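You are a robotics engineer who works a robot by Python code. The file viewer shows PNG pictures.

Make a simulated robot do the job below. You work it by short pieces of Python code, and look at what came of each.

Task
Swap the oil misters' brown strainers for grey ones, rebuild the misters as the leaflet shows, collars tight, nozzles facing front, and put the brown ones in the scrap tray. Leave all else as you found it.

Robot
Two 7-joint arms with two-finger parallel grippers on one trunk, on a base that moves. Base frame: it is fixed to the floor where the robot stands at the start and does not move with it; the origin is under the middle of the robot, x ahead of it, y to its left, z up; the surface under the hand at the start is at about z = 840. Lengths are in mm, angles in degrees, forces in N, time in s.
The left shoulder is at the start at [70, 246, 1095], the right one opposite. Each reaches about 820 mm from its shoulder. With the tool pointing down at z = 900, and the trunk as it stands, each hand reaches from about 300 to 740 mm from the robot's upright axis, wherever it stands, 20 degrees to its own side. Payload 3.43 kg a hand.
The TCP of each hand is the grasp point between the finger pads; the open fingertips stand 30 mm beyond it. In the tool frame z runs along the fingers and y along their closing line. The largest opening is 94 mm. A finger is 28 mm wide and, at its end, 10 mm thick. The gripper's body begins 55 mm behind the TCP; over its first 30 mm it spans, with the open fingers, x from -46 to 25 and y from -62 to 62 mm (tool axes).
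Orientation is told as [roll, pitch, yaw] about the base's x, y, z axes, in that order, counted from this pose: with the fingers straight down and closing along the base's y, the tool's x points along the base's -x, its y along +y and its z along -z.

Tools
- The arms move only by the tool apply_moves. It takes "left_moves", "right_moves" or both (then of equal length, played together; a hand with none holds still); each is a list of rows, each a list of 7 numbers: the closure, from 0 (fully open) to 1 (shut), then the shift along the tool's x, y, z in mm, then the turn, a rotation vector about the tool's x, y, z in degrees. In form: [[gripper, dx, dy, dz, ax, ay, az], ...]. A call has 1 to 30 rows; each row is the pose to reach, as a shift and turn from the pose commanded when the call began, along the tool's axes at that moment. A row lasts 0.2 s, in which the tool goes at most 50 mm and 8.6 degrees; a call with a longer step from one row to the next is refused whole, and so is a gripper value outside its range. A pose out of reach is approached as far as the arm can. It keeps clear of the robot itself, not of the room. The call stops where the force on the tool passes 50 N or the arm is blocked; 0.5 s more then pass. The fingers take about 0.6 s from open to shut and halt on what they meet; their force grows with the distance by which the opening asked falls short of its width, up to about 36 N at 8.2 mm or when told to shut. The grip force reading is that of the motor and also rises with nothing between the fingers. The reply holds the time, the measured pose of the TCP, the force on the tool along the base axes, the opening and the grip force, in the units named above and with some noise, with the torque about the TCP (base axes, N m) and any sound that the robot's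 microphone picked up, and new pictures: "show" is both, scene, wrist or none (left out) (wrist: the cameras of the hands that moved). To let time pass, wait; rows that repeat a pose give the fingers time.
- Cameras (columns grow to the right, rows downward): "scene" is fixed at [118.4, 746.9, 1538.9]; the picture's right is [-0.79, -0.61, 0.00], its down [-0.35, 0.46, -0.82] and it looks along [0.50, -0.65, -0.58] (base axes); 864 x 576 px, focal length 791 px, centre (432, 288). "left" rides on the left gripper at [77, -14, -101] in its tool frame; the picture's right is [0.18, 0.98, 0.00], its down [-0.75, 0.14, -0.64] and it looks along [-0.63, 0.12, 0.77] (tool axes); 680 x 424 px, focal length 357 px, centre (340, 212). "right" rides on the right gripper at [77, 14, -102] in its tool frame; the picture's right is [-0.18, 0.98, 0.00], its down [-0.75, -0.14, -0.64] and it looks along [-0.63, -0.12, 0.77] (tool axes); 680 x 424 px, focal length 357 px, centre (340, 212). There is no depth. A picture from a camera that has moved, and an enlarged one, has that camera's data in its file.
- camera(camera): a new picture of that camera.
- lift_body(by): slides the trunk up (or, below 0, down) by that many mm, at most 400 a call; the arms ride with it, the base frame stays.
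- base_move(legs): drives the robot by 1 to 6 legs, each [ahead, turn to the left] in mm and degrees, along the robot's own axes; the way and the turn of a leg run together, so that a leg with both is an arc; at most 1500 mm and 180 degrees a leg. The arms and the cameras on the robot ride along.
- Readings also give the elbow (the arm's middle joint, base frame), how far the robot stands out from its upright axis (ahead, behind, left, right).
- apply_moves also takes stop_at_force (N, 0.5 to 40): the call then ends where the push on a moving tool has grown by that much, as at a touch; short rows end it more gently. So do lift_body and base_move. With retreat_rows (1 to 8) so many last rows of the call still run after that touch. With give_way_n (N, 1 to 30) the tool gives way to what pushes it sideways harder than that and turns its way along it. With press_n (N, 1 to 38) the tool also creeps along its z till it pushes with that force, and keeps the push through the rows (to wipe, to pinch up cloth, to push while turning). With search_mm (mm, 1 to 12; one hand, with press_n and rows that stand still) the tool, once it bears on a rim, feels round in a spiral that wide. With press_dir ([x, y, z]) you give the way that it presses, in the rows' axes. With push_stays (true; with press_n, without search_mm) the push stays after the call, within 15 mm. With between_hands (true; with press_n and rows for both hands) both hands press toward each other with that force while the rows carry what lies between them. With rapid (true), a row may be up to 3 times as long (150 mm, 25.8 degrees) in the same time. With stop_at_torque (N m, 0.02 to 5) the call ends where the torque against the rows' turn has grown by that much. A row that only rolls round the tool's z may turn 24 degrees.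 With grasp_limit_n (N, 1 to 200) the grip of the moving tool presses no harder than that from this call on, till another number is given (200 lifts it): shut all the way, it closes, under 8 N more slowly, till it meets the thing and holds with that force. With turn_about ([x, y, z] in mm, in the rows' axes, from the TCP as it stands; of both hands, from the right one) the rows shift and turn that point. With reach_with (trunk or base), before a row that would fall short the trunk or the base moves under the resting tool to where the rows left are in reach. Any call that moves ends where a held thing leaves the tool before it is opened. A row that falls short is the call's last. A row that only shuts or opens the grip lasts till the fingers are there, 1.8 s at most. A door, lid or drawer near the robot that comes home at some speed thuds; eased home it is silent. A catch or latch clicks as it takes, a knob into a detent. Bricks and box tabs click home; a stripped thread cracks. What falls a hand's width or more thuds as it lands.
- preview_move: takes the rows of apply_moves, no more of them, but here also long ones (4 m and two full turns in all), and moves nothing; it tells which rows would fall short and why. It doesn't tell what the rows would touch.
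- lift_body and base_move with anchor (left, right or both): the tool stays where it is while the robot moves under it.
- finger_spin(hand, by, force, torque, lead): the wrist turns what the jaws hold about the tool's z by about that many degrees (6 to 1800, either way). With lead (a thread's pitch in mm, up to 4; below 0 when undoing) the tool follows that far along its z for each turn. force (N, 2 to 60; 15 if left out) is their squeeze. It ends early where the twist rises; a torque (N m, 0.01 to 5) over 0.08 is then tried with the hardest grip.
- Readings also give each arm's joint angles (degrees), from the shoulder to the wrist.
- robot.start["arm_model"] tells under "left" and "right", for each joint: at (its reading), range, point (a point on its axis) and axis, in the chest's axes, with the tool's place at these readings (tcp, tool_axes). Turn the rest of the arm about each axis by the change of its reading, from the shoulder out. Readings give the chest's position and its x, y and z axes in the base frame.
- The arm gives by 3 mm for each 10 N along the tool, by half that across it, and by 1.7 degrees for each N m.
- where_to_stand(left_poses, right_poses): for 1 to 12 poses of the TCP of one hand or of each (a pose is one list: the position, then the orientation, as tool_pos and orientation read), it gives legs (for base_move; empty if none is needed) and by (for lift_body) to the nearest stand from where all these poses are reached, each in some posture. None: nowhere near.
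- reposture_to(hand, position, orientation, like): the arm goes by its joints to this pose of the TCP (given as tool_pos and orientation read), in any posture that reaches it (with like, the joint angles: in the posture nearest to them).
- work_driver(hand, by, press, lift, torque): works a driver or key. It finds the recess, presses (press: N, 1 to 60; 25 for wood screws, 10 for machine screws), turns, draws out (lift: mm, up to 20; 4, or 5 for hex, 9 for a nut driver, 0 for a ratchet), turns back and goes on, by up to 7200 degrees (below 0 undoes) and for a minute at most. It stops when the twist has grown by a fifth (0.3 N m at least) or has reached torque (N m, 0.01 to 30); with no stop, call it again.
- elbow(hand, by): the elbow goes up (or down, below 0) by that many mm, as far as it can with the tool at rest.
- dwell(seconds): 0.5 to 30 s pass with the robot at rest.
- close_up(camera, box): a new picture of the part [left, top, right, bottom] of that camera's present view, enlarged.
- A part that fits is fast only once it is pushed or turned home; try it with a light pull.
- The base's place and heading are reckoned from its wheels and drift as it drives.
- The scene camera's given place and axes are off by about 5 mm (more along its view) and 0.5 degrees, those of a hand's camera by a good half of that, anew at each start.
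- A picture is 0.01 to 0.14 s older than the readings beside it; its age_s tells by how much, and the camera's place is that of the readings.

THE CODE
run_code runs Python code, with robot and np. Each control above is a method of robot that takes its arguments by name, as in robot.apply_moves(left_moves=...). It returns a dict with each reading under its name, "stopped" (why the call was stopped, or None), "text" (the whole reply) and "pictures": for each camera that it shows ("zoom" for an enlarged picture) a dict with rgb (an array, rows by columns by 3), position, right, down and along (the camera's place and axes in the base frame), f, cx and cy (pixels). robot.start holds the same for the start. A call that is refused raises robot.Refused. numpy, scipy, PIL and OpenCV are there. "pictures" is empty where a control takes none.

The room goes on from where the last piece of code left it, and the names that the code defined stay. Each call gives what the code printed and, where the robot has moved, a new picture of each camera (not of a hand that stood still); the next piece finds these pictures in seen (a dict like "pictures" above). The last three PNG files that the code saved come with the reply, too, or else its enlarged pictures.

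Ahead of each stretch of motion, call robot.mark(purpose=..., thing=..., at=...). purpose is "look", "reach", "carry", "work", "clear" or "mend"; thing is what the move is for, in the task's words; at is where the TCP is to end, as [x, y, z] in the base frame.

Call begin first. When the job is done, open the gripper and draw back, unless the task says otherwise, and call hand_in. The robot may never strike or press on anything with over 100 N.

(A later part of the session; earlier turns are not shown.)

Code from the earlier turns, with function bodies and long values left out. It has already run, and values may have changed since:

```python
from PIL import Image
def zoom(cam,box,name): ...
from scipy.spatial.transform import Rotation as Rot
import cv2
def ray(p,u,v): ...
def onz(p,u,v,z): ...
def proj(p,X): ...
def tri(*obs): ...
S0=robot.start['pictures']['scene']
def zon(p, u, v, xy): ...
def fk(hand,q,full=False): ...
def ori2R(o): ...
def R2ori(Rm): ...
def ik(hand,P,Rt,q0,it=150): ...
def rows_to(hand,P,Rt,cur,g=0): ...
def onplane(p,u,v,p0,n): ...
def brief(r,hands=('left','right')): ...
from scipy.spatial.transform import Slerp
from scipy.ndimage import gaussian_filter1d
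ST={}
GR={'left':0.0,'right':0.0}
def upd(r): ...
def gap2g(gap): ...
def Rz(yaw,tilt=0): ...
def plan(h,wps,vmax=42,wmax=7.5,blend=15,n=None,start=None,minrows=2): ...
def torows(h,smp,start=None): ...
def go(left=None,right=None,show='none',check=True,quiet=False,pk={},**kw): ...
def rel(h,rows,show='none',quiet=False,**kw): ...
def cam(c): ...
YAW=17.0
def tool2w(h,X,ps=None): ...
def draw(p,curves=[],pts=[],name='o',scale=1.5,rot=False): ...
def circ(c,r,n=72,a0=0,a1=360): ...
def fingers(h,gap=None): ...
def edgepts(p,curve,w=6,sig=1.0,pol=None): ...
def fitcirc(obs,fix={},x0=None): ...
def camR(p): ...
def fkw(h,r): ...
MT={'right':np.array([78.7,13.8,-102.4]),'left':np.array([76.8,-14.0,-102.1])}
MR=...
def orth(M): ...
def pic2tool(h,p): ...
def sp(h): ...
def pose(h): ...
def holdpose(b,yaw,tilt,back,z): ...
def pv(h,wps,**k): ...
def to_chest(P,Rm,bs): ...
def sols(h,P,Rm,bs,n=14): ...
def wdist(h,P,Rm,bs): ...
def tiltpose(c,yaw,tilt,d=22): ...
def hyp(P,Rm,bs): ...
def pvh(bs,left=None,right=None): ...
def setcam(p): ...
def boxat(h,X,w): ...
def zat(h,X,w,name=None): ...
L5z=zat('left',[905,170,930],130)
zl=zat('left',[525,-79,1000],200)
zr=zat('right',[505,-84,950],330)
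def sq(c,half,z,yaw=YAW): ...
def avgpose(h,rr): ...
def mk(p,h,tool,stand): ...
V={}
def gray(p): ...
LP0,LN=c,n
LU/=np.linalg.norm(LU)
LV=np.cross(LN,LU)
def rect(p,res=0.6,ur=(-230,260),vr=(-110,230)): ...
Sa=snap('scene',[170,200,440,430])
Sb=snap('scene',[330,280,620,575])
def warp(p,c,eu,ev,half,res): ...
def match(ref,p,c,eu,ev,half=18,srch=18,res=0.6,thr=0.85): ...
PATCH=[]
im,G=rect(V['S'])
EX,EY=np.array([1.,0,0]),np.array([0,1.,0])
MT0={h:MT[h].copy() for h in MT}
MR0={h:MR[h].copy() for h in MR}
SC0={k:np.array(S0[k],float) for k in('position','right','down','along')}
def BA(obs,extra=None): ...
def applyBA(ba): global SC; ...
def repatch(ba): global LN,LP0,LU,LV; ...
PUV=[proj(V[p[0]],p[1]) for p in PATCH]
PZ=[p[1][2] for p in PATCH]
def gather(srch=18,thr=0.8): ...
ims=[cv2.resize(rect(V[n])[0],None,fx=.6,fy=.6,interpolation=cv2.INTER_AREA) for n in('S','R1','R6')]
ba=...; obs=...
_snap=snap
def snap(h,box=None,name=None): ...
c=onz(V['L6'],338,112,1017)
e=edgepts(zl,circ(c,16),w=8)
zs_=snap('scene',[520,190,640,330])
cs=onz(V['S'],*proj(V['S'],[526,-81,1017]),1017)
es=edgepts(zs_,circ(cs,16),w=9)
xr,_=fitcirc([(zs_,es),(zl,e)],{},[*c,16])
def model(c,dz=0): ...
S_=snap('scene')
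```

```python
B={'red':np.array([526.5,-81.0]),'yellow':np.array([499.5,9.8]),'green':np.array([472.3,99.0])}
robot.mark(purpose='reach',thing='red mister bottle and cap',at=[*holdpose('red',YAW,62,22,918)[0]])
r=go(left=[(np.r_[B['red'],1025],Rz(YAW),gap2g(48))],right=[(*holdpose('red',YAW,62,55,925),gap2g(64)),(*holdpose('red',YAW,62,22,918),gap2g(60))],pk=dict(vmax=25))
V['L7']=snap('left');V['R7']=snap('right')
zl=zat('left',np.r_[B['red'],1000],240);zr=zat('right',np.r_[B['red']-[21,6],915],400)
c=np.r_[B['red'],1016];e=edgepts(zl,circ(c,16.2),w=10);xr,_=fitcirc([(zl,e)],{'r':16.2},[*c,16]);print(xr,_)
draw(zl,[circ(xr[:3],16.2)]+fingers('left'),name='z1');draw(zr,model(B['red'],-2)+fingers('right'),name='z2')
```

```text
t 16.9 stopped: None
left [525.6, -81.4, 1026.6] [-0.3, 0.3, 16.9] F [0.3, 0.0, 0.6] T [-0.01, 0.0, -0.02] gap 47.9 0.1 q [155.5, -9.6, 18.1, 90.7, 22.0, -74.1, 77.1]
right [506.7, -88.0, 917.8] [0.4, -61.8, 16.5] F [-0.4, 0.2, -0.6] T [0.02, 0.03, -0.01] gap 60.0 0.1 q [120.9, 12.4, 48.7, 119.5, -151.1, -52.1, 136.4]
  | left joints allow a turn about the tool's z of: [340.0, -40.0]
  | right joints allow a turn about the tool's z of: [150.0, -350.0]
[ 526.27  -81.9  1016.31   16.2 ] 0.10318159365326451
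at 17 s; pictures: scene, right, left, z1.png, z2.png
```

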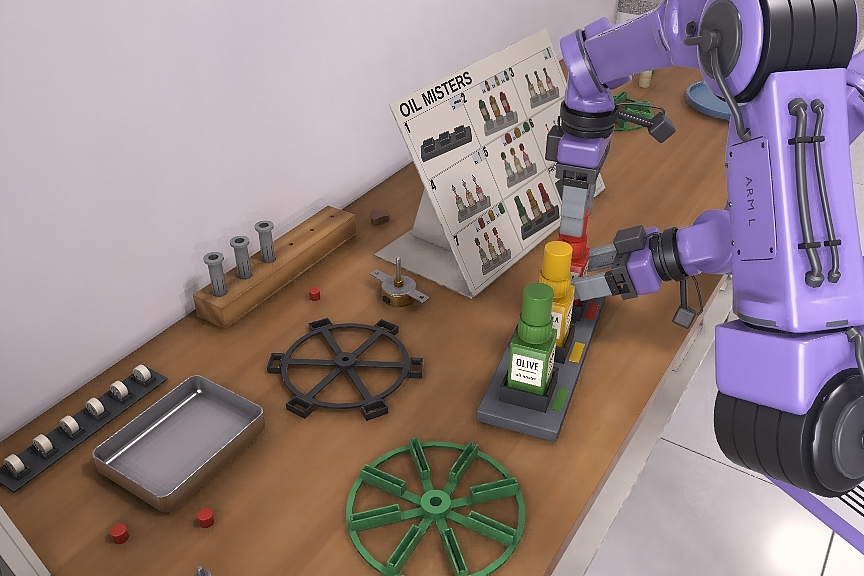

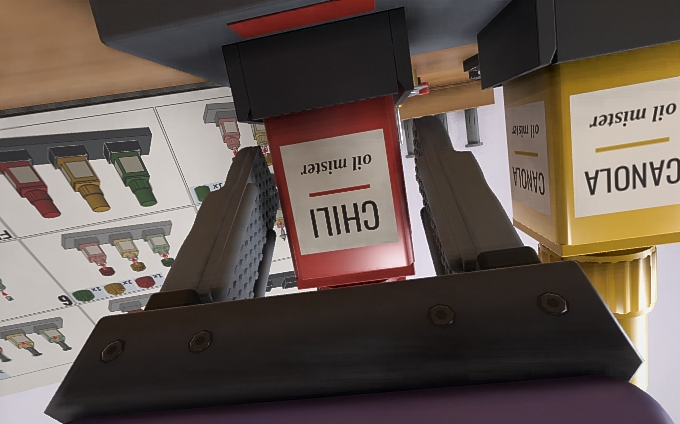

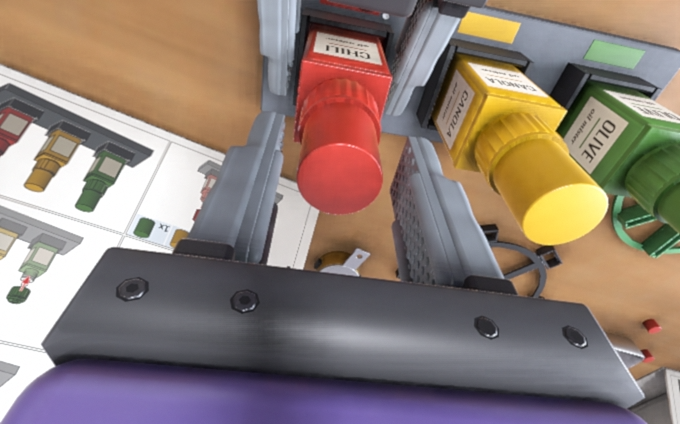

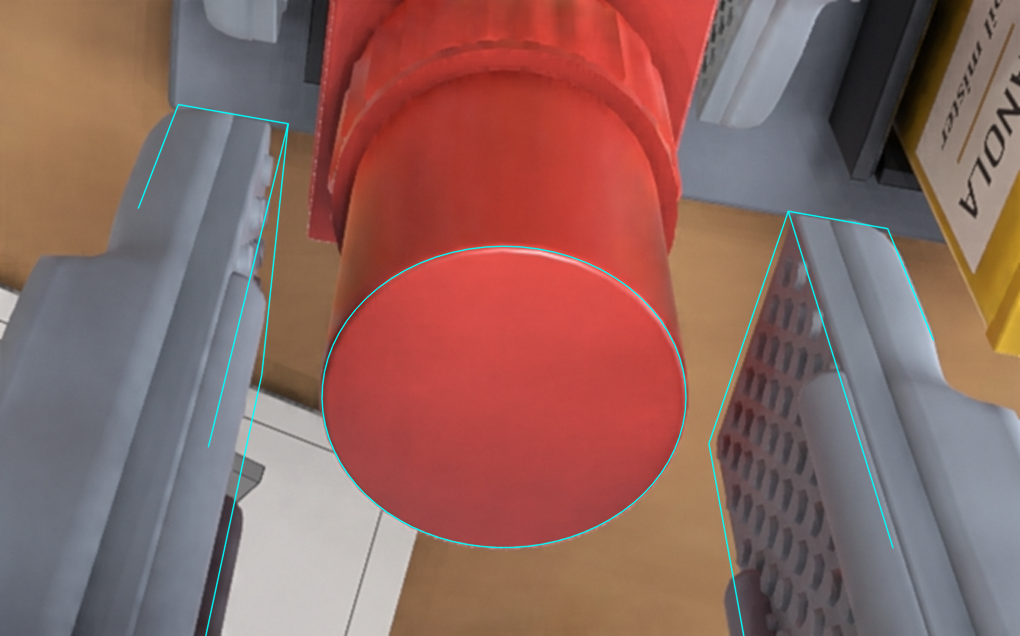

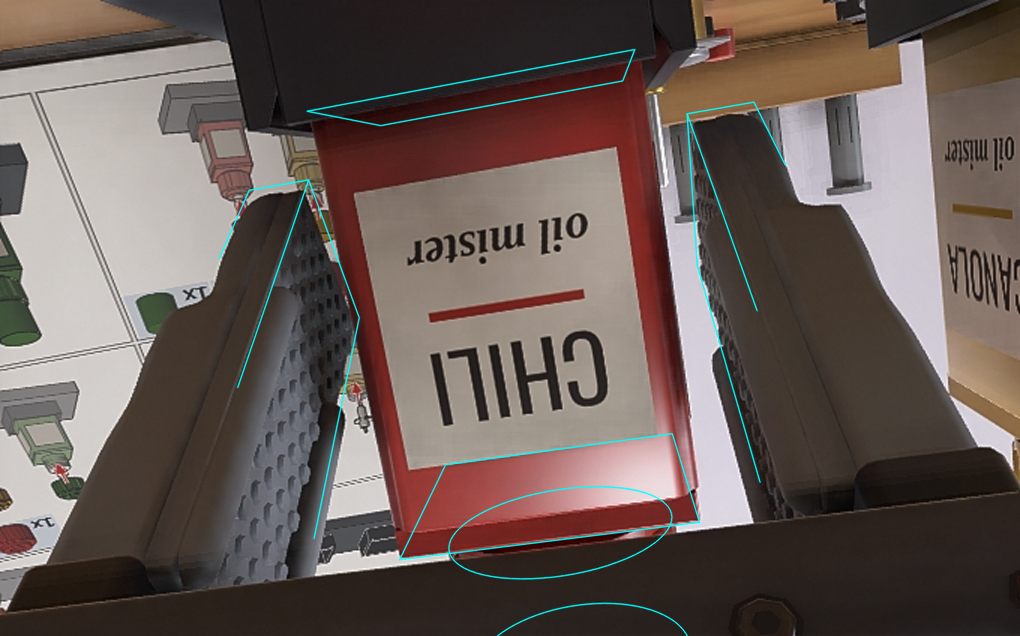

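```python
CMD={h:pose(h) for h in('left','right')}
def blendcmd(h,T,stopped,reset=False):
    P,Rm=pose(h)
    if stopped or reset: CMD[h]=(P,Rm);return
    a=0.4 if np.linalg.norm(ST[h+'_force'])<2.5 else 0.0
    if np.linalg.norm(P-T[0])>4 and a>0: a=1.0
    CMD[h]=(T[0]+a*(P-T[0]),T[1]@Rot.from_rotvec(a*Rot.from_matrix(T[1].T@Rm).as_rotvec()).as_matrix())
def go(left=None,right=None,show='none',check=True,quiet=False,pk={},hold=0,**kw):
    W={h:w for h,w in(('left',left),('right',right)) if w is not None}
    pl={h:plan(h,w,start=CMD[h],**pk) for h,w in W.items()};n=max(len(v) for v in pl.values())
    pl={h:plan(h,w,start=CMD[h],**{**pk,'n':n}) for h,w in W.items()}
    a={h+'_moves':torows(h,v+[v[-1]]*hold,CMD[h]) for h,v in pl.items()}
    if check:
        t=robot.preview_move(**a)['text']
        if t.strip()!='every row is in reach': print('PREVIEW',t);raise Exception('not in reach')
    r=robot.apply_moves(**a,show=show,**kw);upd(r)
    for h in W: GR[h]=W[h][-1][2];blendcmd(h,(np.array(W[h][-1][0],float),W[h][-1][1]),r['stopped'],'press_n' in kw or 'give_way_n' in kw)
    if not quiet: brief(r,list(W))
    return r
def rel(h,rows,show='none',quiet=False,**kw):
    hs=['left','right'] if h=='both' else [h];rr=rows if h=='both' else [rows]
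    r=robot.apply_moves(**{k+'_moves':[[float(x) for x in row] for row in v] for k,v in zip(hs,rr)},show=show,**kw);upd(r)
    for k,v in zip(hs,rr):
        GR[k]=v[-1][0];P,Rm=CMD[k];row=np.array(v[-1],float)
        blendcmd(k,(P+Rm@row[1:4],Rm@Rot.from_rotvec(np.radians(row[4:])).as_matrix()),r['stopped'],'press_n' in kw or 'give_way_n' in kw)
    if not quiet: brief(r,hs)
    return r
def brief(r,hands=('left','right')):
    print('t',r.get('time_s'),'stopped:',r.get('stopped'))
    for h in ('left','right'):
        if h in hands: print(' ',h,r[h+'_tool_pos'],r[h+'_orientation'],'F',r[h+'_force'],'T',r[h+'_ft_torque'],'gap',r[h+'_finger_gap'],r[h+'_finger_force'],'q',[round(x) for x in r[h+'_joint angles']])
        elif h+'_force' in r and np.linalg.norm(r[h+'_force'])>1.8: print('  (',h,r[h+'_tool_pos'],'F',r[h+'_force'],'T',r[h+'_ft_torque'],')')
    for l in r['text'].split('\n'):
        if not l.startswith(('left_','right_','time_s','trunk travel','robot x','stands out','chest')) and 'joints allow' not in l: print('  |',l)
Z=[0,0,0,0,0,0]
robot.mark(purpose='work',thing='red mister cap',at=[526,-81,1040])
r=rel('both',[[[1]+Z],[[1]+Z]],grasp_limit_n=26)
REC={'red':{}};REC['red']['hold']=pose('right');REC['red']['cap']=pose('left');REC['red']['cappic']=snap('left')
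r=rel('left',[[1,0,0,-d,0,0,0] for d in(3,6,9,12,15)],stop_at_force=30)
z=snap('scene',[520,170,640,330],'z1')
```

```text
t 18.4 stopped: None
  left [526.9, -80.4, 1025.8] [-0.5, 0.0, 16.8] F [1.2, -1.1, 1.5] T [-0.11, -0.03, 0.03] gap 33.1 21.3 q [156, -10, 18, 91, 22, -74, 77]
  right [506.7, -87.8, 917.7] [0.2, -61.9, 16.9] F [-1.0, 1.2, 0.7] T [-0.06, -0.05, 0.04] gap 49.4 23.2 q [121, 12, 49, 120, -151, -52, 136]
t 19.9 stopped: None
  left [525.4, -80.3, 1041.5] [-0.4, 0.1, 16.8] F [0.5, 0.0, -1.3] T [0.02, -0.01, -0.01] gap 33.1 21.2 q [157, -9, 18, 90, 23, -77, 78]
  | heard: pop
at 20 s; pictures: scene, right, left, z1.png
```

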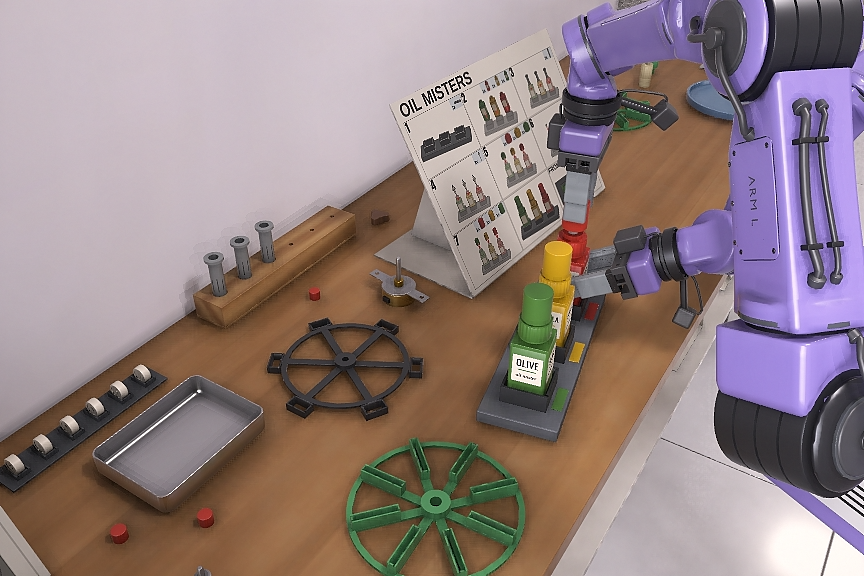

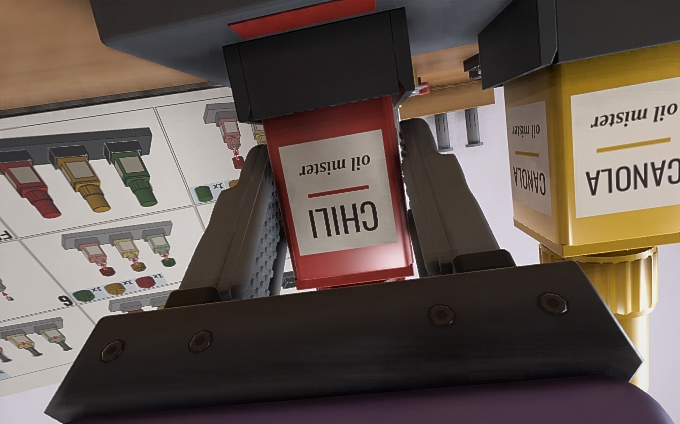

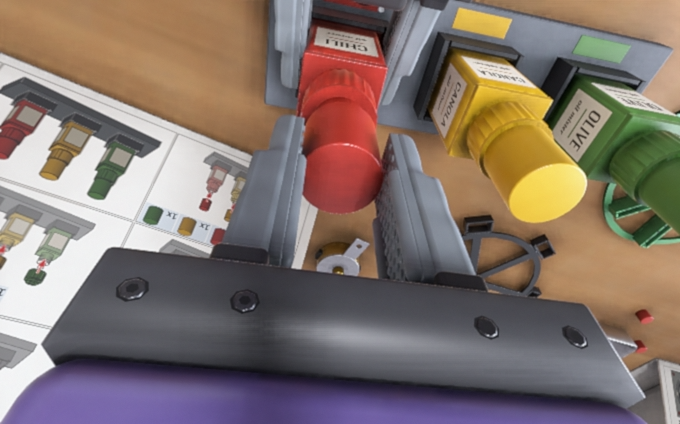

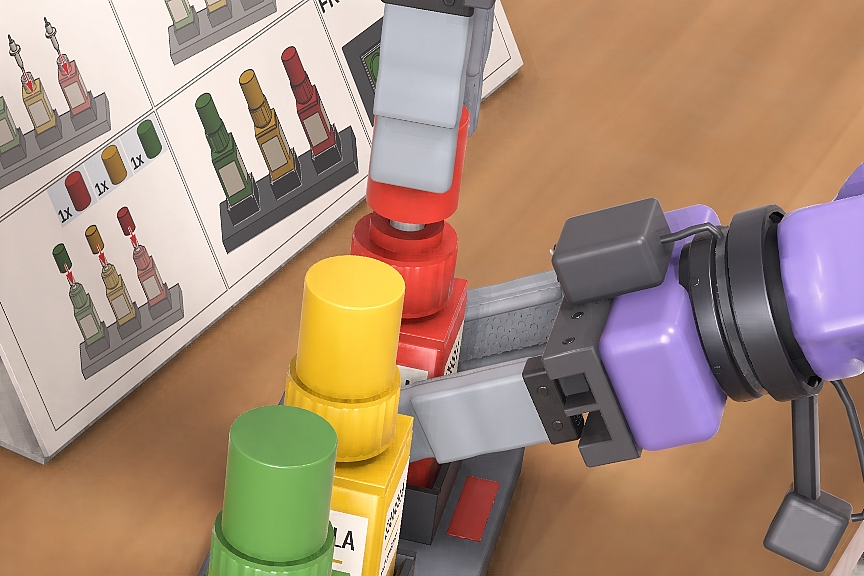

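```python
S_=snap('scene')
def topmap(p,z,xr=(330,960),yr=(-120,560),res=0.8,name='z1',marks=[]):
    xs=np.arange(xr[1],xr[0],-res);ys=np.arange(yr[1],yr[0],-res)
    G=np.stack([np.repeat(xs[:,None],len(ys),1),np.repeat(ys[None],len(xs),0),np.full((len(xs),len(ys)),z)],2)
    uv=(proj(p,G)-.5).astype(np.float32);im=cv2.remap(np.ascontiguousarray(p['rgb']),uv[...,0],uv[...,1],cv2.INTER_CUBIC)
    for x in range(int(np.ceil(xr[0]/50))*50,xr[1],50):
        j=int((xr[1]-x)/res);cv2.line(im,(0,j),(im.shape[1],j),(255,255,255),1);cv2.putText(im,str(x),(2,j-2),0,.4,(0,0,0))
    for y in range(int(np.ceil(yr[0]/50))*50,yr[1],50):
        j=int((yr[1]-y)/res);cv2.line(im,(j,0),(j,im.shape[0]),(255,255,255),1);cv2.putText(im,str(y),(j+2,12),0,.4,(0,0,0))
    for x,y,r_ in marks: cv2.circle(im,(int((yr[1]-y)/res),int((xr[1]-x)/res)),int(r_/res),(0,0,255),2)
    Image.fromarray(im).save(name+'.png')
topmap(S_,845,marks=[(612,335,16),(592,268,19),(562,205,8)])
```

```text
at 20 s; pictures: z1.png
```

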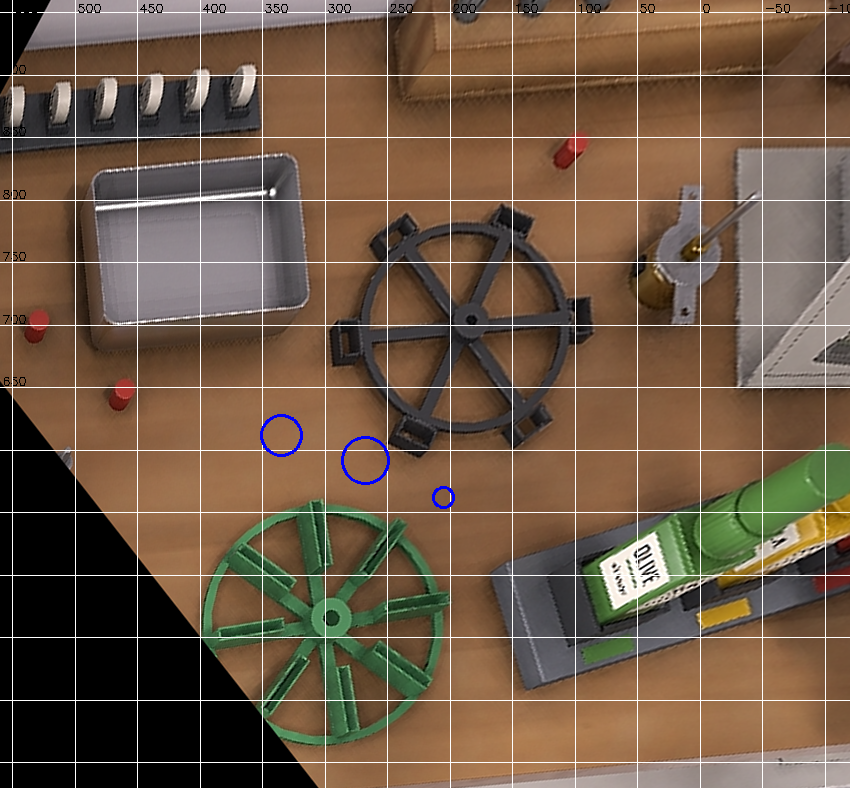

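```python
PK={'cap':np.array([592,400.]),'collar':np.array([640,342.]),'head':np.array([593,288.])}
robot.mark(purpose='carry',thing='red mister cap',at=[*PK['cap'],892])
p,_=CMD['left']
r=go(left=[(np.r_[p[:2],1085],Rz(YAW),1),([575,120,1085],Rz(YAW),1),(np.r_[PK['cap']+[0,-25],985],Rz(YAW),1),(np.r_[PK['cap'],940],Rz(YAW),1),(np.r_[PK['cap'],901],Rz(YAW),1)])
V['L8']=snap('left')
r=rel('left',[[1,0,0,d,0,0,0] for d in(2,4,6,8,10,12,14,16)],stop_at_force=3)
z=snap('scene',[530,180,620,280],'z1')
```

```text
t 23.7 stopped: None
  left [588.6, 399.7, 900.2] [0.0, -0.1, 17.2] F [0.2, 0.4, -0.5] T [0.02, 0.0, 0.0] gap 33.1 21.5 q [155, 28, -34, 99, 4, -52, 15]
t 25.9 stopped: stopped in row 8 (left hand): the force on the tool changed by as much as was asked; the commanded pose now lies on the row's line, as far along as the tool got
  left [589.0, 399.7, 889.4] [0.0, 0.1, 17.3] F [0.0, 0.0, 1.4] T [0.01, 0.05, 0.02] gap 33.1 21.4 q [153, 29, -34, 98, 4, -51, 14]
  | stopped in row 8 (left hand): the force on the tool changed by as much as was asked; the commanded pose now lies on the row's line, as far along as the tool got
at 26 s; pictures: scene, left, z1.png
```

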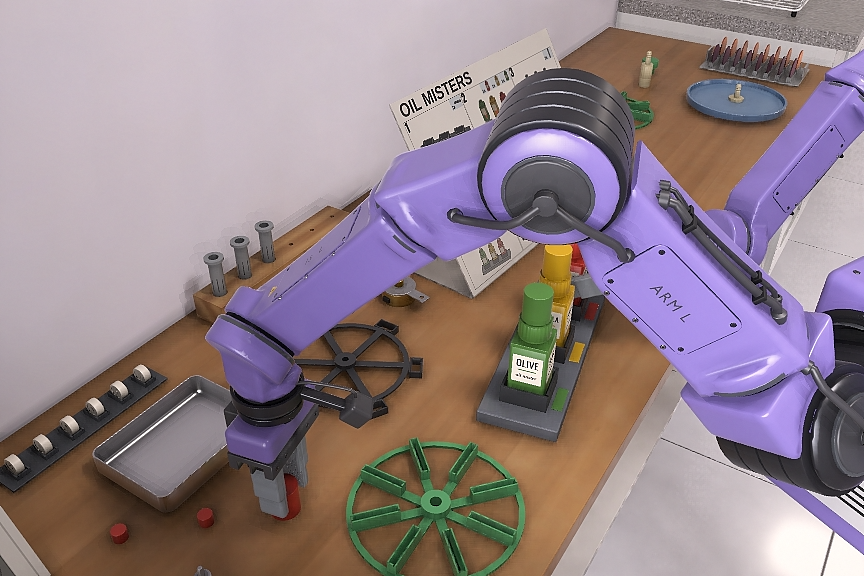

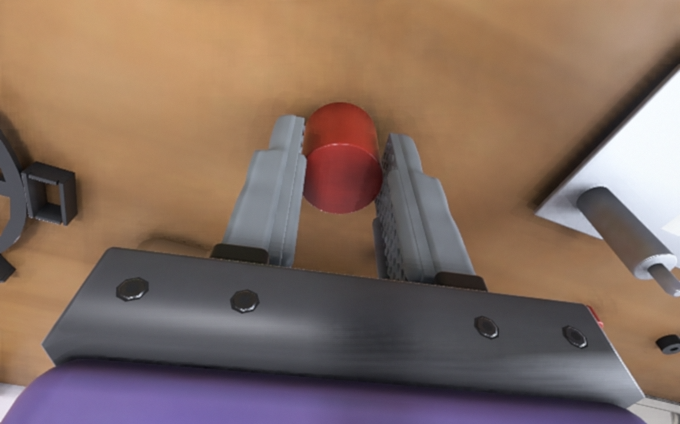

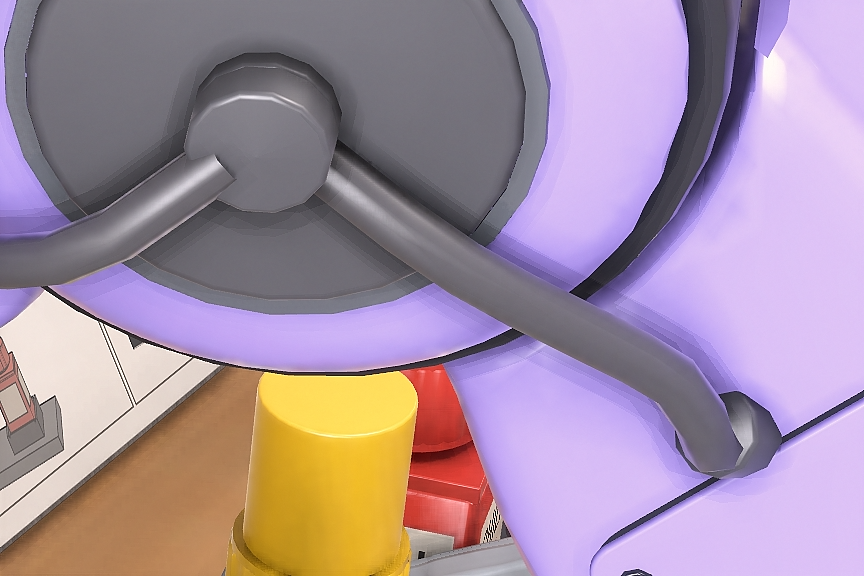

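```python
def pose(h):
    P=np.array(ST[h+'_tool_pos'],float);Rm=ori2R(ST[h+'_orientation']);Pf,Rf=fkw(h,ST)
    return (P+Pf)/2,orth(Rm+2*orth(Rf))
KP={h:np.diag([1,1,1]+[np.radians(.25)**2]*3) for h in('left','right')}
def skew(v): return np.array([[0,-v[2],v[1]],[v[2],0,-v[0]],[-v[1],v[0],0]])
def blendcmd(h,T,stopped,reset=False):
    P,Rm=pose(h);D=T[0]-CMD[h][0];F=np.eye(6);F[:3,3:]=-skew(D)
    K=F@KP[h]@F.T+np.diag([.03]*3+[np.radians(.02)**2]*3)
    e=np.r_[P-T[0],Rot.from_matrix(Rm@T[1].T).as_rotvec()]
    f=np.array(ST[h+'_force']);tq=np.array(ST[h+'_ft_torque']);n=np.linalg.norm(f)
    if n>2.5: zt=Rm[:,2];e[:3]-=0.15*f+0.15*(f@zt)*zt
    if reset: K=K+np.diag([400]*3+[np.radians(3)**2]*3)
    elif stopped:
        K[:3,:3]+=np.outer(D,D);w=Rot.from_matrix(T[1]@CMD[h][1].T).as_rotvec();K[3:,3:]+=np.outer(w,w)
    Rn=np.diag([(.6+.1*n)**2]*3+[np.radians(.2+2*np.linalg.norm(tq)*(np.linalg.norm(tq)>.1))**2]*3)
    G=K@np.linalg.inv(K+Rn);d=G@e;KP[h]=(np.eye(6)-G)@K
    CMD[h]=(T[0]+d[:3],Rot.from_rotvec(d[3:]).as_matrix()@T[1])
REC['red']['cap_park']=pose('left')
robot.mark(purpose='clear',thing='red mister cap',at=[589,400,950])
g=gap2g(46)
r=rel('left',[[g]+Z,[g]+Z],quiet=True)
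robot.mark(purpose='reach',thing='red mister spray head',at=[*B['red'],1065])
p,_=CMD['left']
r=go(left=[(np.r_[p[:2],950],Rz(YAW),g),([585,250,1060],Rz(YAW),gap2g(40)),([565,60,1085],Rz(YAW),gap2g(34)),(np.r_[B['red']+[3,10],1080],Rz(YAW),gap2g(34)),(np.r_[B['red'],1062],Rz(YAW),gap2g(34))])
V['L9']=snap('left');zl=zat('left',np.r_[B['red'],995],120,'z1');zs_=snap('scene',[540,185,612,265],'z2')
print(CMD['left'][0],R2ori(CMD['left'][1]))
```

```text
t 30.2 stopped: None
  left [525.7, -79.7, 1060.7] [0.5, -0.1, 17.0] F [0.6, 0.7, 0.4] T [-0.01, 0.03, 0.01] gap 33.8 0.0 q [157, -9, 19, 87, 24, -81, 81]
[ 525.82  -80.89 1060.68] [ 0.14 -0.04 16.93]
at 30 s; pictures: scene, left, z1.png, z2.png
```

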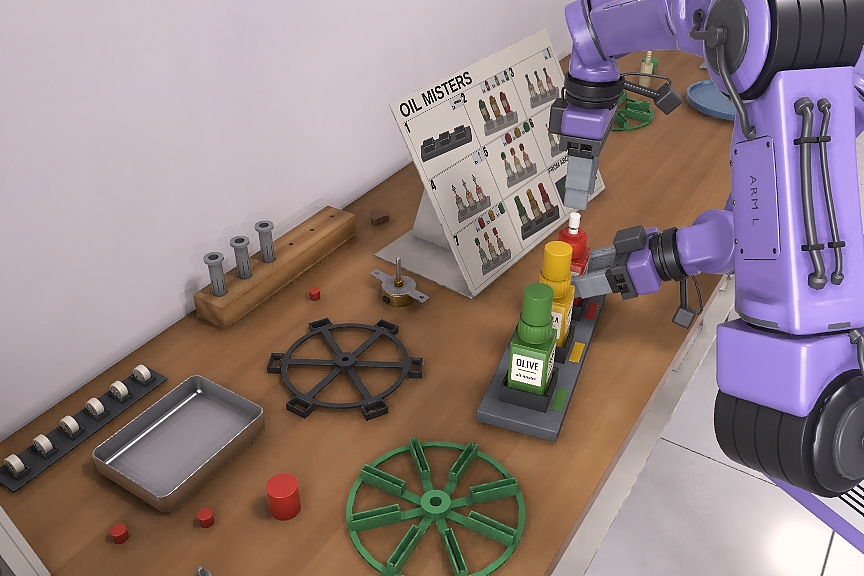

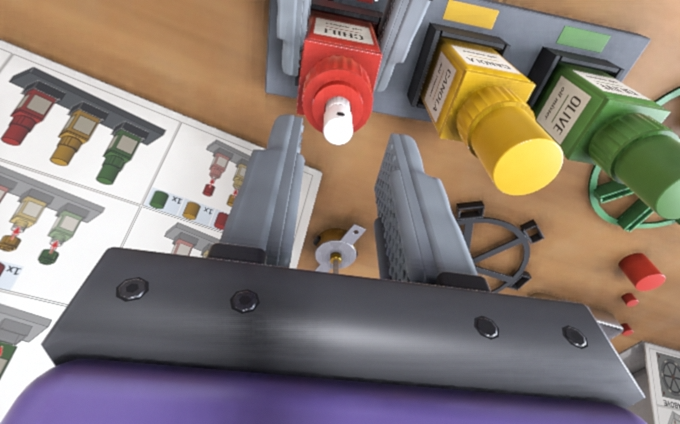

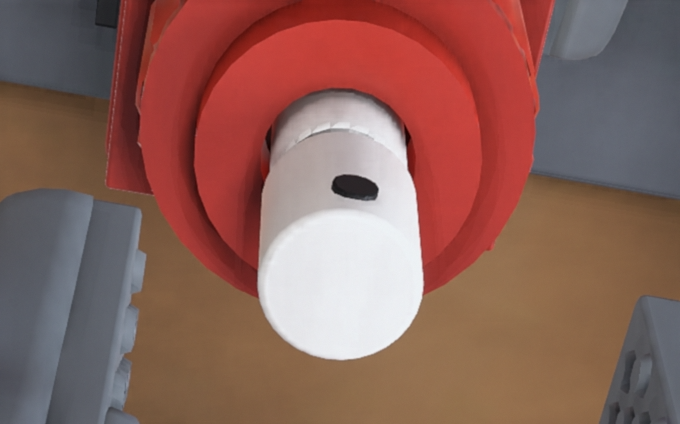

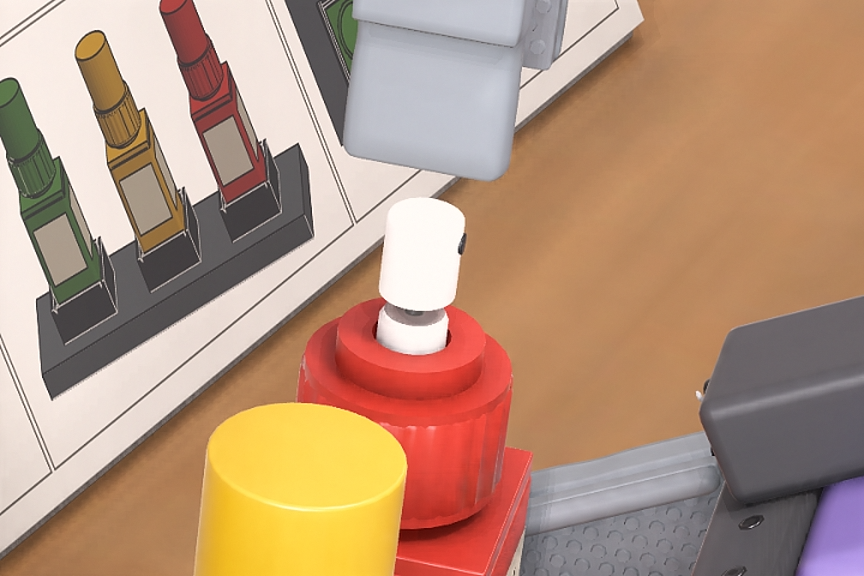

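```python
def pxcirc(p,pts,fix,x0): return fitcirc([(p,np.array(pts,float))],fix,x0)
# boss top and collar top rings in the left picture
def ring(p,c,r_,a0=0,a1=360,w=6,fix=None,n=90):
    x=np.r_[c,r_]
    for ww in(w,max(2.5,w/2)):
        e=edgepts(p,circ(x[:3],x[3],n,a0,a1),w=ww);x,m=fitcirc([(p,e)],fix,x)
    return x,m,e
c=onz(zl,340,284,1010);xh,m,e=ring(zl,c,7,w=8,fix={'z':1010});print('head top',xh,m)
for z in(1008,1010,1012): print(z,fitcirc([(zl,e)],{'z':z},xh)[0])
c=onz(zl,339,152,985);xb,m,eb=ring(zl,c,14,80,320,w=10,fix={'z':985});print('boss',xb,m)
c=onz(zl,338,135,978);xc,m,ec=ring(zl,c,19,80,320,w=10,fix={'z':978});print('collar',xc,m)
ax=B['red']
print('scene: head top',zon(zs_,426,220,ax),'boss top',zon(zs_,411,335,ax),'collar top',zon(zs_,406,372,ax))
tw=SC[0][:2]-ax;tw/=np.linalg.norm(tw)
print('head bot',zon(zs_,418,311,ax+tw*7),'pump top',zon(zs_,412,326,ax+tw*6.3),'head dia',np.linalg.norm(zon(zs_,383,255,ax)-zon(zs_,462,262,ax)),'pump dia',np.linalg.norm(zon(zs_,379,325,ax)-zon(zs_,447,331,ax)))
def oncyl(p,u,v,c,r_):
    o,d=ray(p,u,v);oo=o[:2]-c[:2];a=d[:2]@d[:2];b=oo@d[:2];t=(-b-np.sqrt(b*b-a*(oo@oo-r_*r_)))/a;return o+t*d
nz=oncyl(zl,355,187,xh,7.4);print('nozzle',nz,np.degrees(np.arctan2(*(nz[:2]-xh[:2])[::-1])))
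print('rack yaw',[np.degrees(np.arctan2(*(onz(V['L6'],*a,860)-onz(V['L6'],*b,860))[1::-1]))-90 for a,b in[((420,111),(271,83))]],np.degrees(np.arctan2(*(onz(S_,557,432,860)-onz(S_,605,292,860))[1::-1]))-90)
draw(zl,[circ(x[:3],x[3]) for x in(xh,xb,xc)],name='z1')
```

```text
head top [ 525.95  -81.49 1010.      6.82] 0.015813680214324943
1008 [ 526.86  -81.   1008.      6.91]
1010 [ 525.95  -81.49 1010.      6.82]
1012 [ 525.05  -81.98 1012.      6.73]
boss [525.25 -81.92 985.    13.46] 0.21732887634392917
collar [526.31 -81.33 978.    18.91] 0.10366632222723737
scene: head top [ 527.31  -80.6  1007.06] boss top [527.41 -80.55 982.6 ] collar top [527.48 -80.52 974.57]
head bot [523.7  -74.58 992.01] pump top [524.66 -74.88 988.3 ] head dia 14.262067630852993 pump dia 12.379444791933434
nozzle [ 518.93  -83.83 1006.96] -161.5464029214221
rack yaw [np.float64(16.688384845802034)] 17.210902858225595
at 30 s; pictures: z1.png
```

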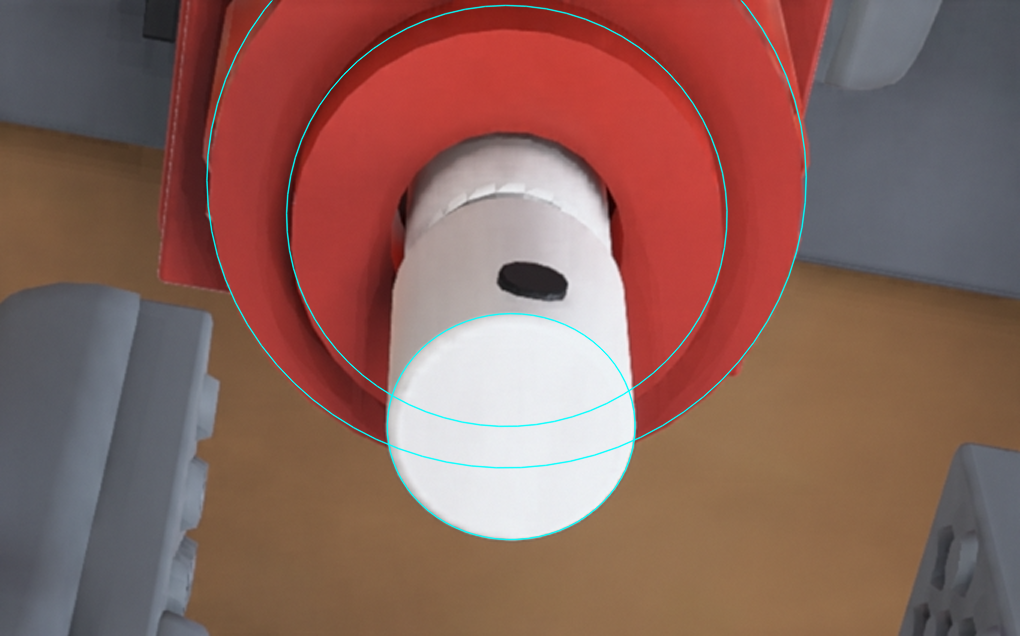

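```python
B['red']=np.array([526.2,-81.2])
robot.mark(purpose='reach',thing='red mister spray head',at=[*B['red'],1028.5])
r=go(left=[(np.r_[B['red'],1028.5],Rz(YAW),gap2g(24))],pk=dict(vmax=22))
def inhand(p,x):
    P,Rm=p['tool'];return Rm.T@(np.array(x[:3])-P)
def headfit(p,c):
    x,m,e=ring(p,np.array(c,float),6.85,w=14,fix={'r':6.85});return x,m
zl=zat('left',np.r_[B['red'],1000],120);x,m=headfit(zl,np.r_[B['red'],1009.5]);print(x,m,inhand(zl,x))
robot.mark(purpose='work',thing='red mister spray head',at=[*B['red'],1043])
r=rel('left',[[1]+Z],grasp_limit_n=22)
REC['red']['head']=pose('left');zl=zat('left',np.r_[B['red'],1000],120,'z1');REC['red']['headpic']=zl
x,m=headfit(zl,x[:3]);print(x,m,inhand(zl,x))
r=rel('left',[[1,0,0,-d,0,0,0] for d in(3,6,9,12,15)],stop_at_force=25)
zl2=snap('left',boxat('left',tool2w('left',[0,0,28]),120),'z2');zs_=snap('scene',[540,185,612,265],'z3')
```

```text
t 31.2 stopped: None
  left [527.3, -83.4, 1030.0] [0.1, 0.0, 17.1] F [0.3, 0.1, -0.1] T [0.01, -0.03, 0.0] gap 23.9 0.1 q [155, -10, 18, 90, 22, -75, 78]
[ 526.99  -82.42 1008.64    6.85] 0.033410214414237416 [-0.21  0.01 20.63]
t 32.2 stopped: None
  left [526.9, -83.4, 1029.9] [0.2, -0.3, 17.0] F [-0.3, 1.2, 0.6] T [0.0, -0.05, 0.03] gap 12.7 20.7 q [155, -10, 18, 90, 22, -75, 78]
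[532.22 -79.42 999.45   6.85] 0.22271691137870686 [-6.31  1.3  29.93]
t 33.7 stopped: None
  left [527.0, -82.6, 1043.5] [0.2, -0.2, 17.1] F [-0.5, -0.1, -0.7] T [0.01, 0.0, 0.01] gap 12.7 21.2 q [156, -9, 19, 89, 23, -78, 80]
  | heard: pop
at 34 s; pictures: scene, left, z1.png, z2.png, z3.png
```

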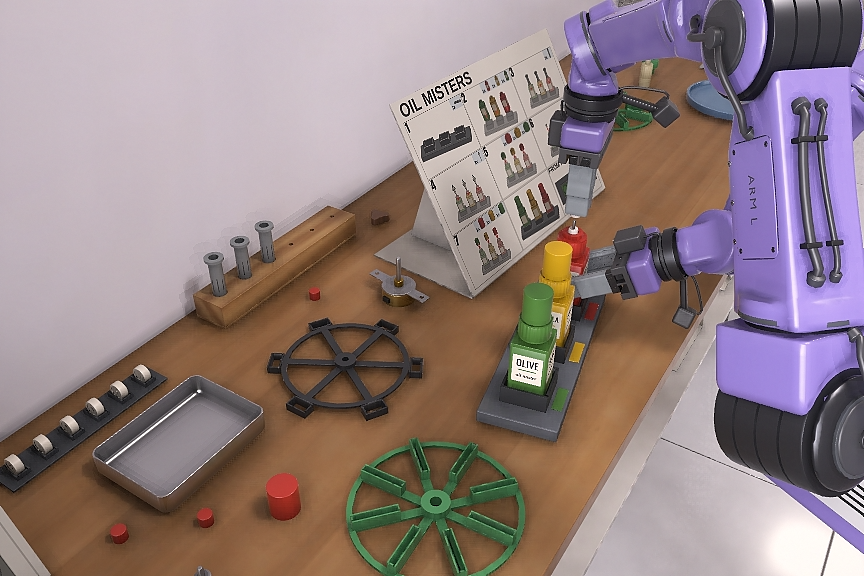

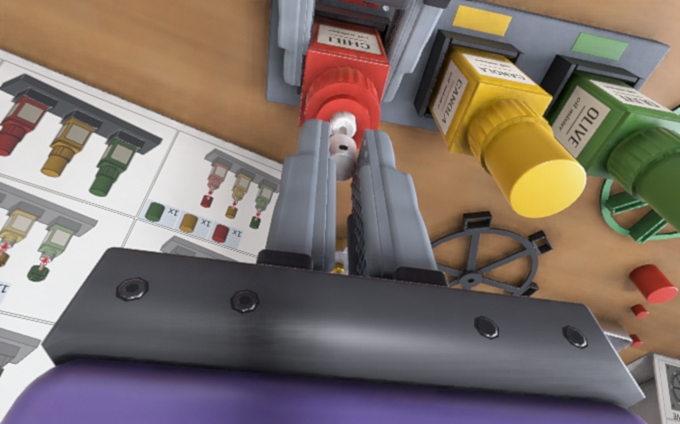

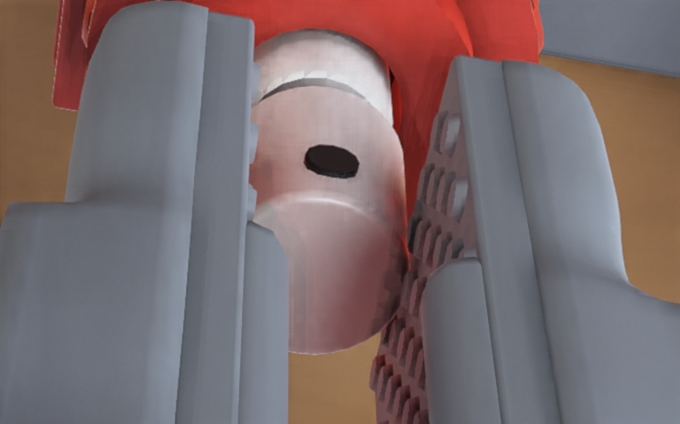

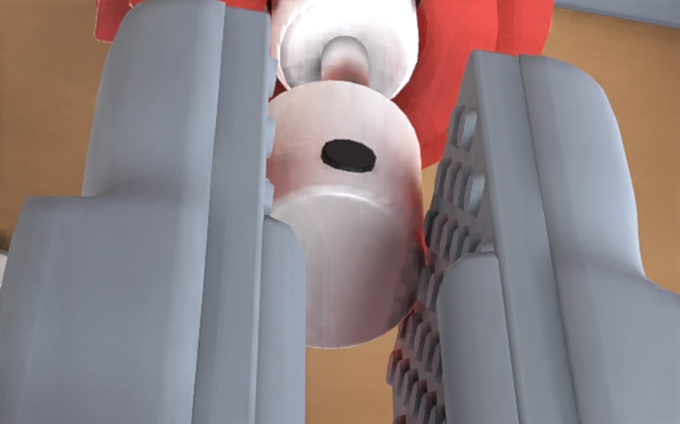

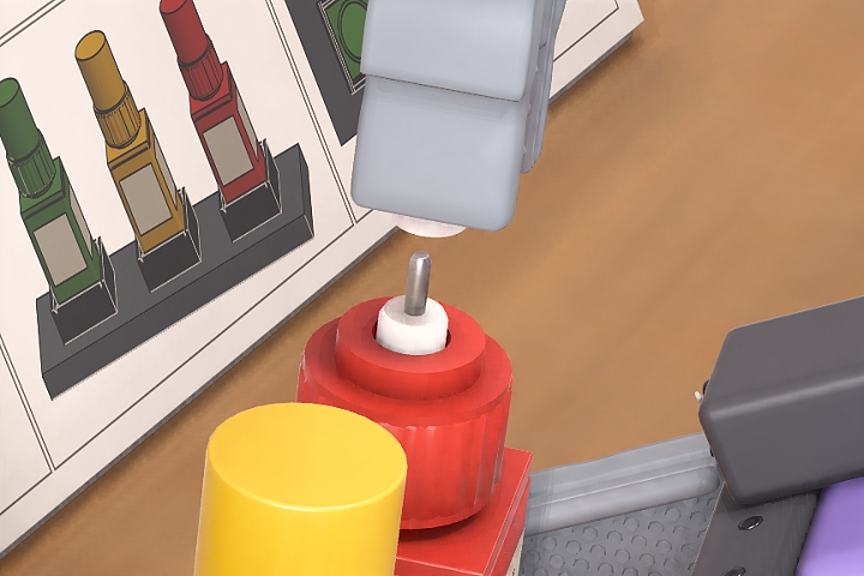

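```python
REC['red']['headpic2']=zl2
def to_park(k,z,lift=1075,g=1):
    p,_=CMD['left']
    return go(left=[(np.r_[p[:2],lift],Rz(YAW),g),([p[0]+45,max(p[1]+130,120),lift+5],Rz(YAW),g),(np.r_[PK[k]+[0,-20],985],Rz(YAW),g),(np.r_[PK[k],z+40],Rz(YAW),g),(np.r_[PK[k],z],Rz(YAW),g)])
robot.mark(purpose='carry',thing='red mister spray head',at=[*PK['head'],877])
r=to_park('head',884)
r=rel('left',[[1,0,0,d,0,0,0] for d in(1.5,3,4.5,6,7.5,9,10.5,12)],stop_at_force=2)
zl=snap('left',boxat('left',tool2w('left',[0,0,28]),120),'z1')
```

```text
t 37.0 stopped: None
  left [595.5, 287.7, 884.0] [-0.1, 0.3, 17.1] F [-0.1, -0.8, -0.9] T [-0.01, -0.01, -0.03] gap 12.7 20.7 q [154, 30, -16, 105, -14, -50, 41]
t 38.8 stopped: stopped in row 6 (left hand): the force on the tool changed by as much as was asked; the commanded pose now lies on the row's line, as far along as the tool got
  left [591.9, 288.1, 878.2] [-0.1, 0.3, 17.1] F [0.6, -0.4, 0.9] T [-0.05, -0.05, 0.0] gap 12.7 20.9 q [153, 30, -16, 105, -14, -49, 41]
  | stopped in row 6 (left hand): the force on the tool changed by as much as was asked; the commanded pose now lies on the row's line, as far along as the tool got
at 39 s; pictures: scene, left, z1.png
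```

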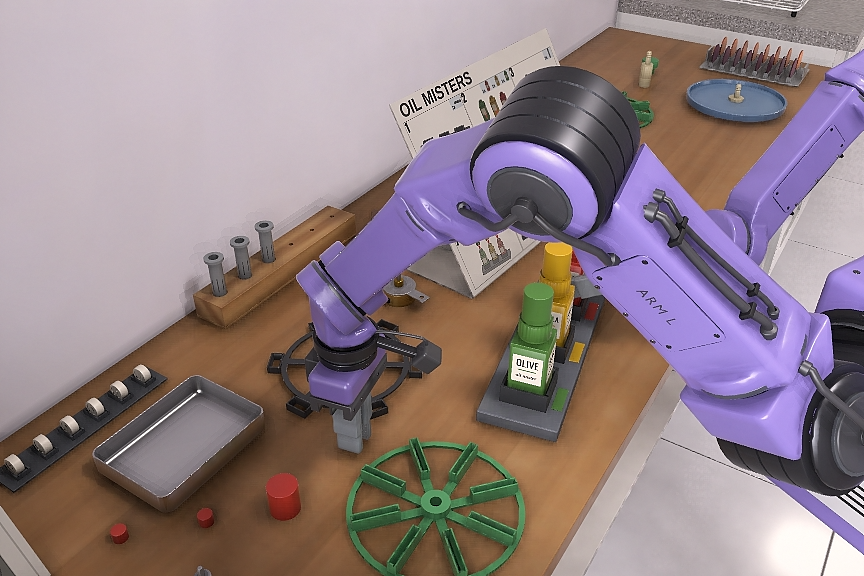

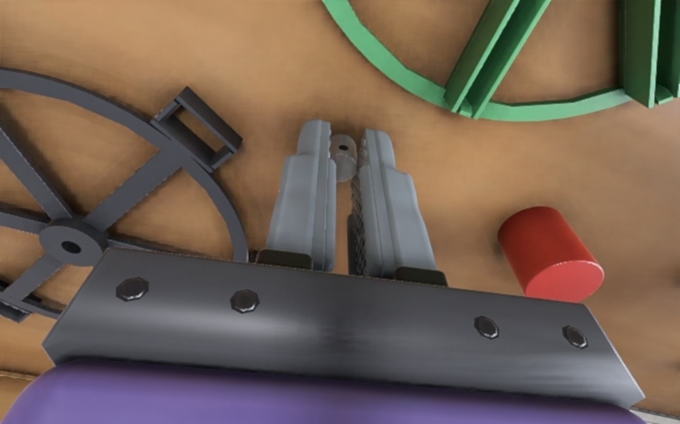

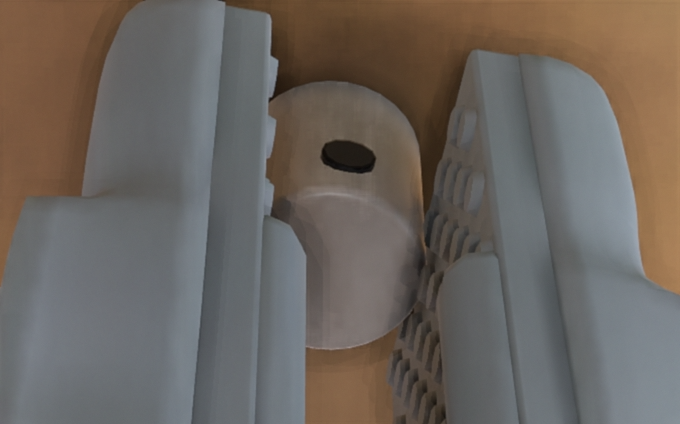

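```python
def plan(h,wps,vmax=42,wmax=7.5,blend=15,n=None,start=None,minrows=2):
    p0,R0_=start if start is not None else pose(h)
    P=[p0]+[np.array(w[0],float) for w in wps];Rs=[R0_]+[w[1] for w in wps];G=[GR[h]]+[w[2] for w in wps]
    seg=[max(np.linalg.norm(P[i+1]-P[i])/vmax,np.degrees(Rot.from_matrix(Rs[i].T@Rs[i+1]).magnitude())/wmax,1e-3) for i in range(len(wps))]
    s=np.r_[0,np.cumsum(seg)];N=600;ss=np.linspace(0,s[-1],N)
    PP=np.stack([np.interp(ss,s,np.array(P)[:,k]) for k in range(3)],1);GG=np.interp(ss,s,G)
    sl=Slerp(s,Rot.from_matrix(np.array(Rs)))
    if len(wps)>1 and blend>0:
        sig=blend/vmax/(s[-1]/N)/1.5;pad=min(N-2,int(4*sig)+1)
        E=np.vstack([2*PP[0]-PP[pad:0:-1],PP,2*PP[-1]-PP[-2:-pad-2:-1]])
        PP=gaussian_filter1d(E,sig,axis=0)[pad:pad+N]
    def wts(n):
        w=np.ones(n)
        if n>=3: w[0]=0.55;w[-1]=0.12;w[-2]=0.55
        if n>=6: w[-1]=0.06;w[-2]=0.3;w[-3]=0.7
        return w
    if n is None:
        n=minrows
        while wts(n).sum()<s[-1]: n+=1
    w=wts(n);t=np.cumsum(w)/w.sum()*s[-1];t[-1]=s[-1]
    out=[(np.array([np.interp(ti,ss,PP[:,k]) for k in range(3)]),sl(min(ti,s[-1])).as_matrix(),float(np.interp(ti,ss,GG))) for ti in t]
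    out[-1]=(P[-1],Rs[-1],G[-1]);return out
REC['red']['head_park']=pose('left')
robot.mark(purpose='clear',thing='red mister spray head',at=[592,288,930])
g=gap2g(26)
r=rel('left',[[g]+Z,[g]+Z],quiet=True)
zh=snap('left',boxat('left',tool2w('left',[0,0,28]),120),'z2');REC['red']['head_parkpic']=zh
robot.mark(purpose='reach',thing='red mister collar',at=[*B['red'],1040])
p,_=CMD['left'];YC=-90
r=go(left=[(np.r_[p[:2],925],Rz(YAW),g),([585,200,1050],Rz(-15),gap2g(40)),([565,60,1085],Rz(-50),gap2g(54)),(np.r_[B['red']+[3,10],1075],Rz(YC+8),gap2g(54)),(np.r_[B['red'],1040],Rz(YC),gap2g(54))])
V['L10']=snap('left');zl=zat('left',np.r_[B['red'],980],150)
xc,m,ec=ring(zl,np.r_[B['red'],977.5],18.9,0,360,w=14,fix={'z':977.5});print('collar',xc,m,inhand(zl,xc))
draw(zl,[circ(xc[:3],xc[3])],name='z1')
```

```text
t 43.7 stopped: None
  left [525.4, -82.1, 1039.2] [0.0, 0.2, -89.9] F [-0.4, -0.2, -0.1] T [0.02, 0.01, 0.01] gap 54.3 0.1 q [145, 10, 39, 89, -6, -84, -5]
collar [526.65 -80.08 977.5   18.79] 0.36744538230411017 [ 1.7   0.97 61.85]
at 44 s; pictures: scene, left, z2.png, z1.png
```

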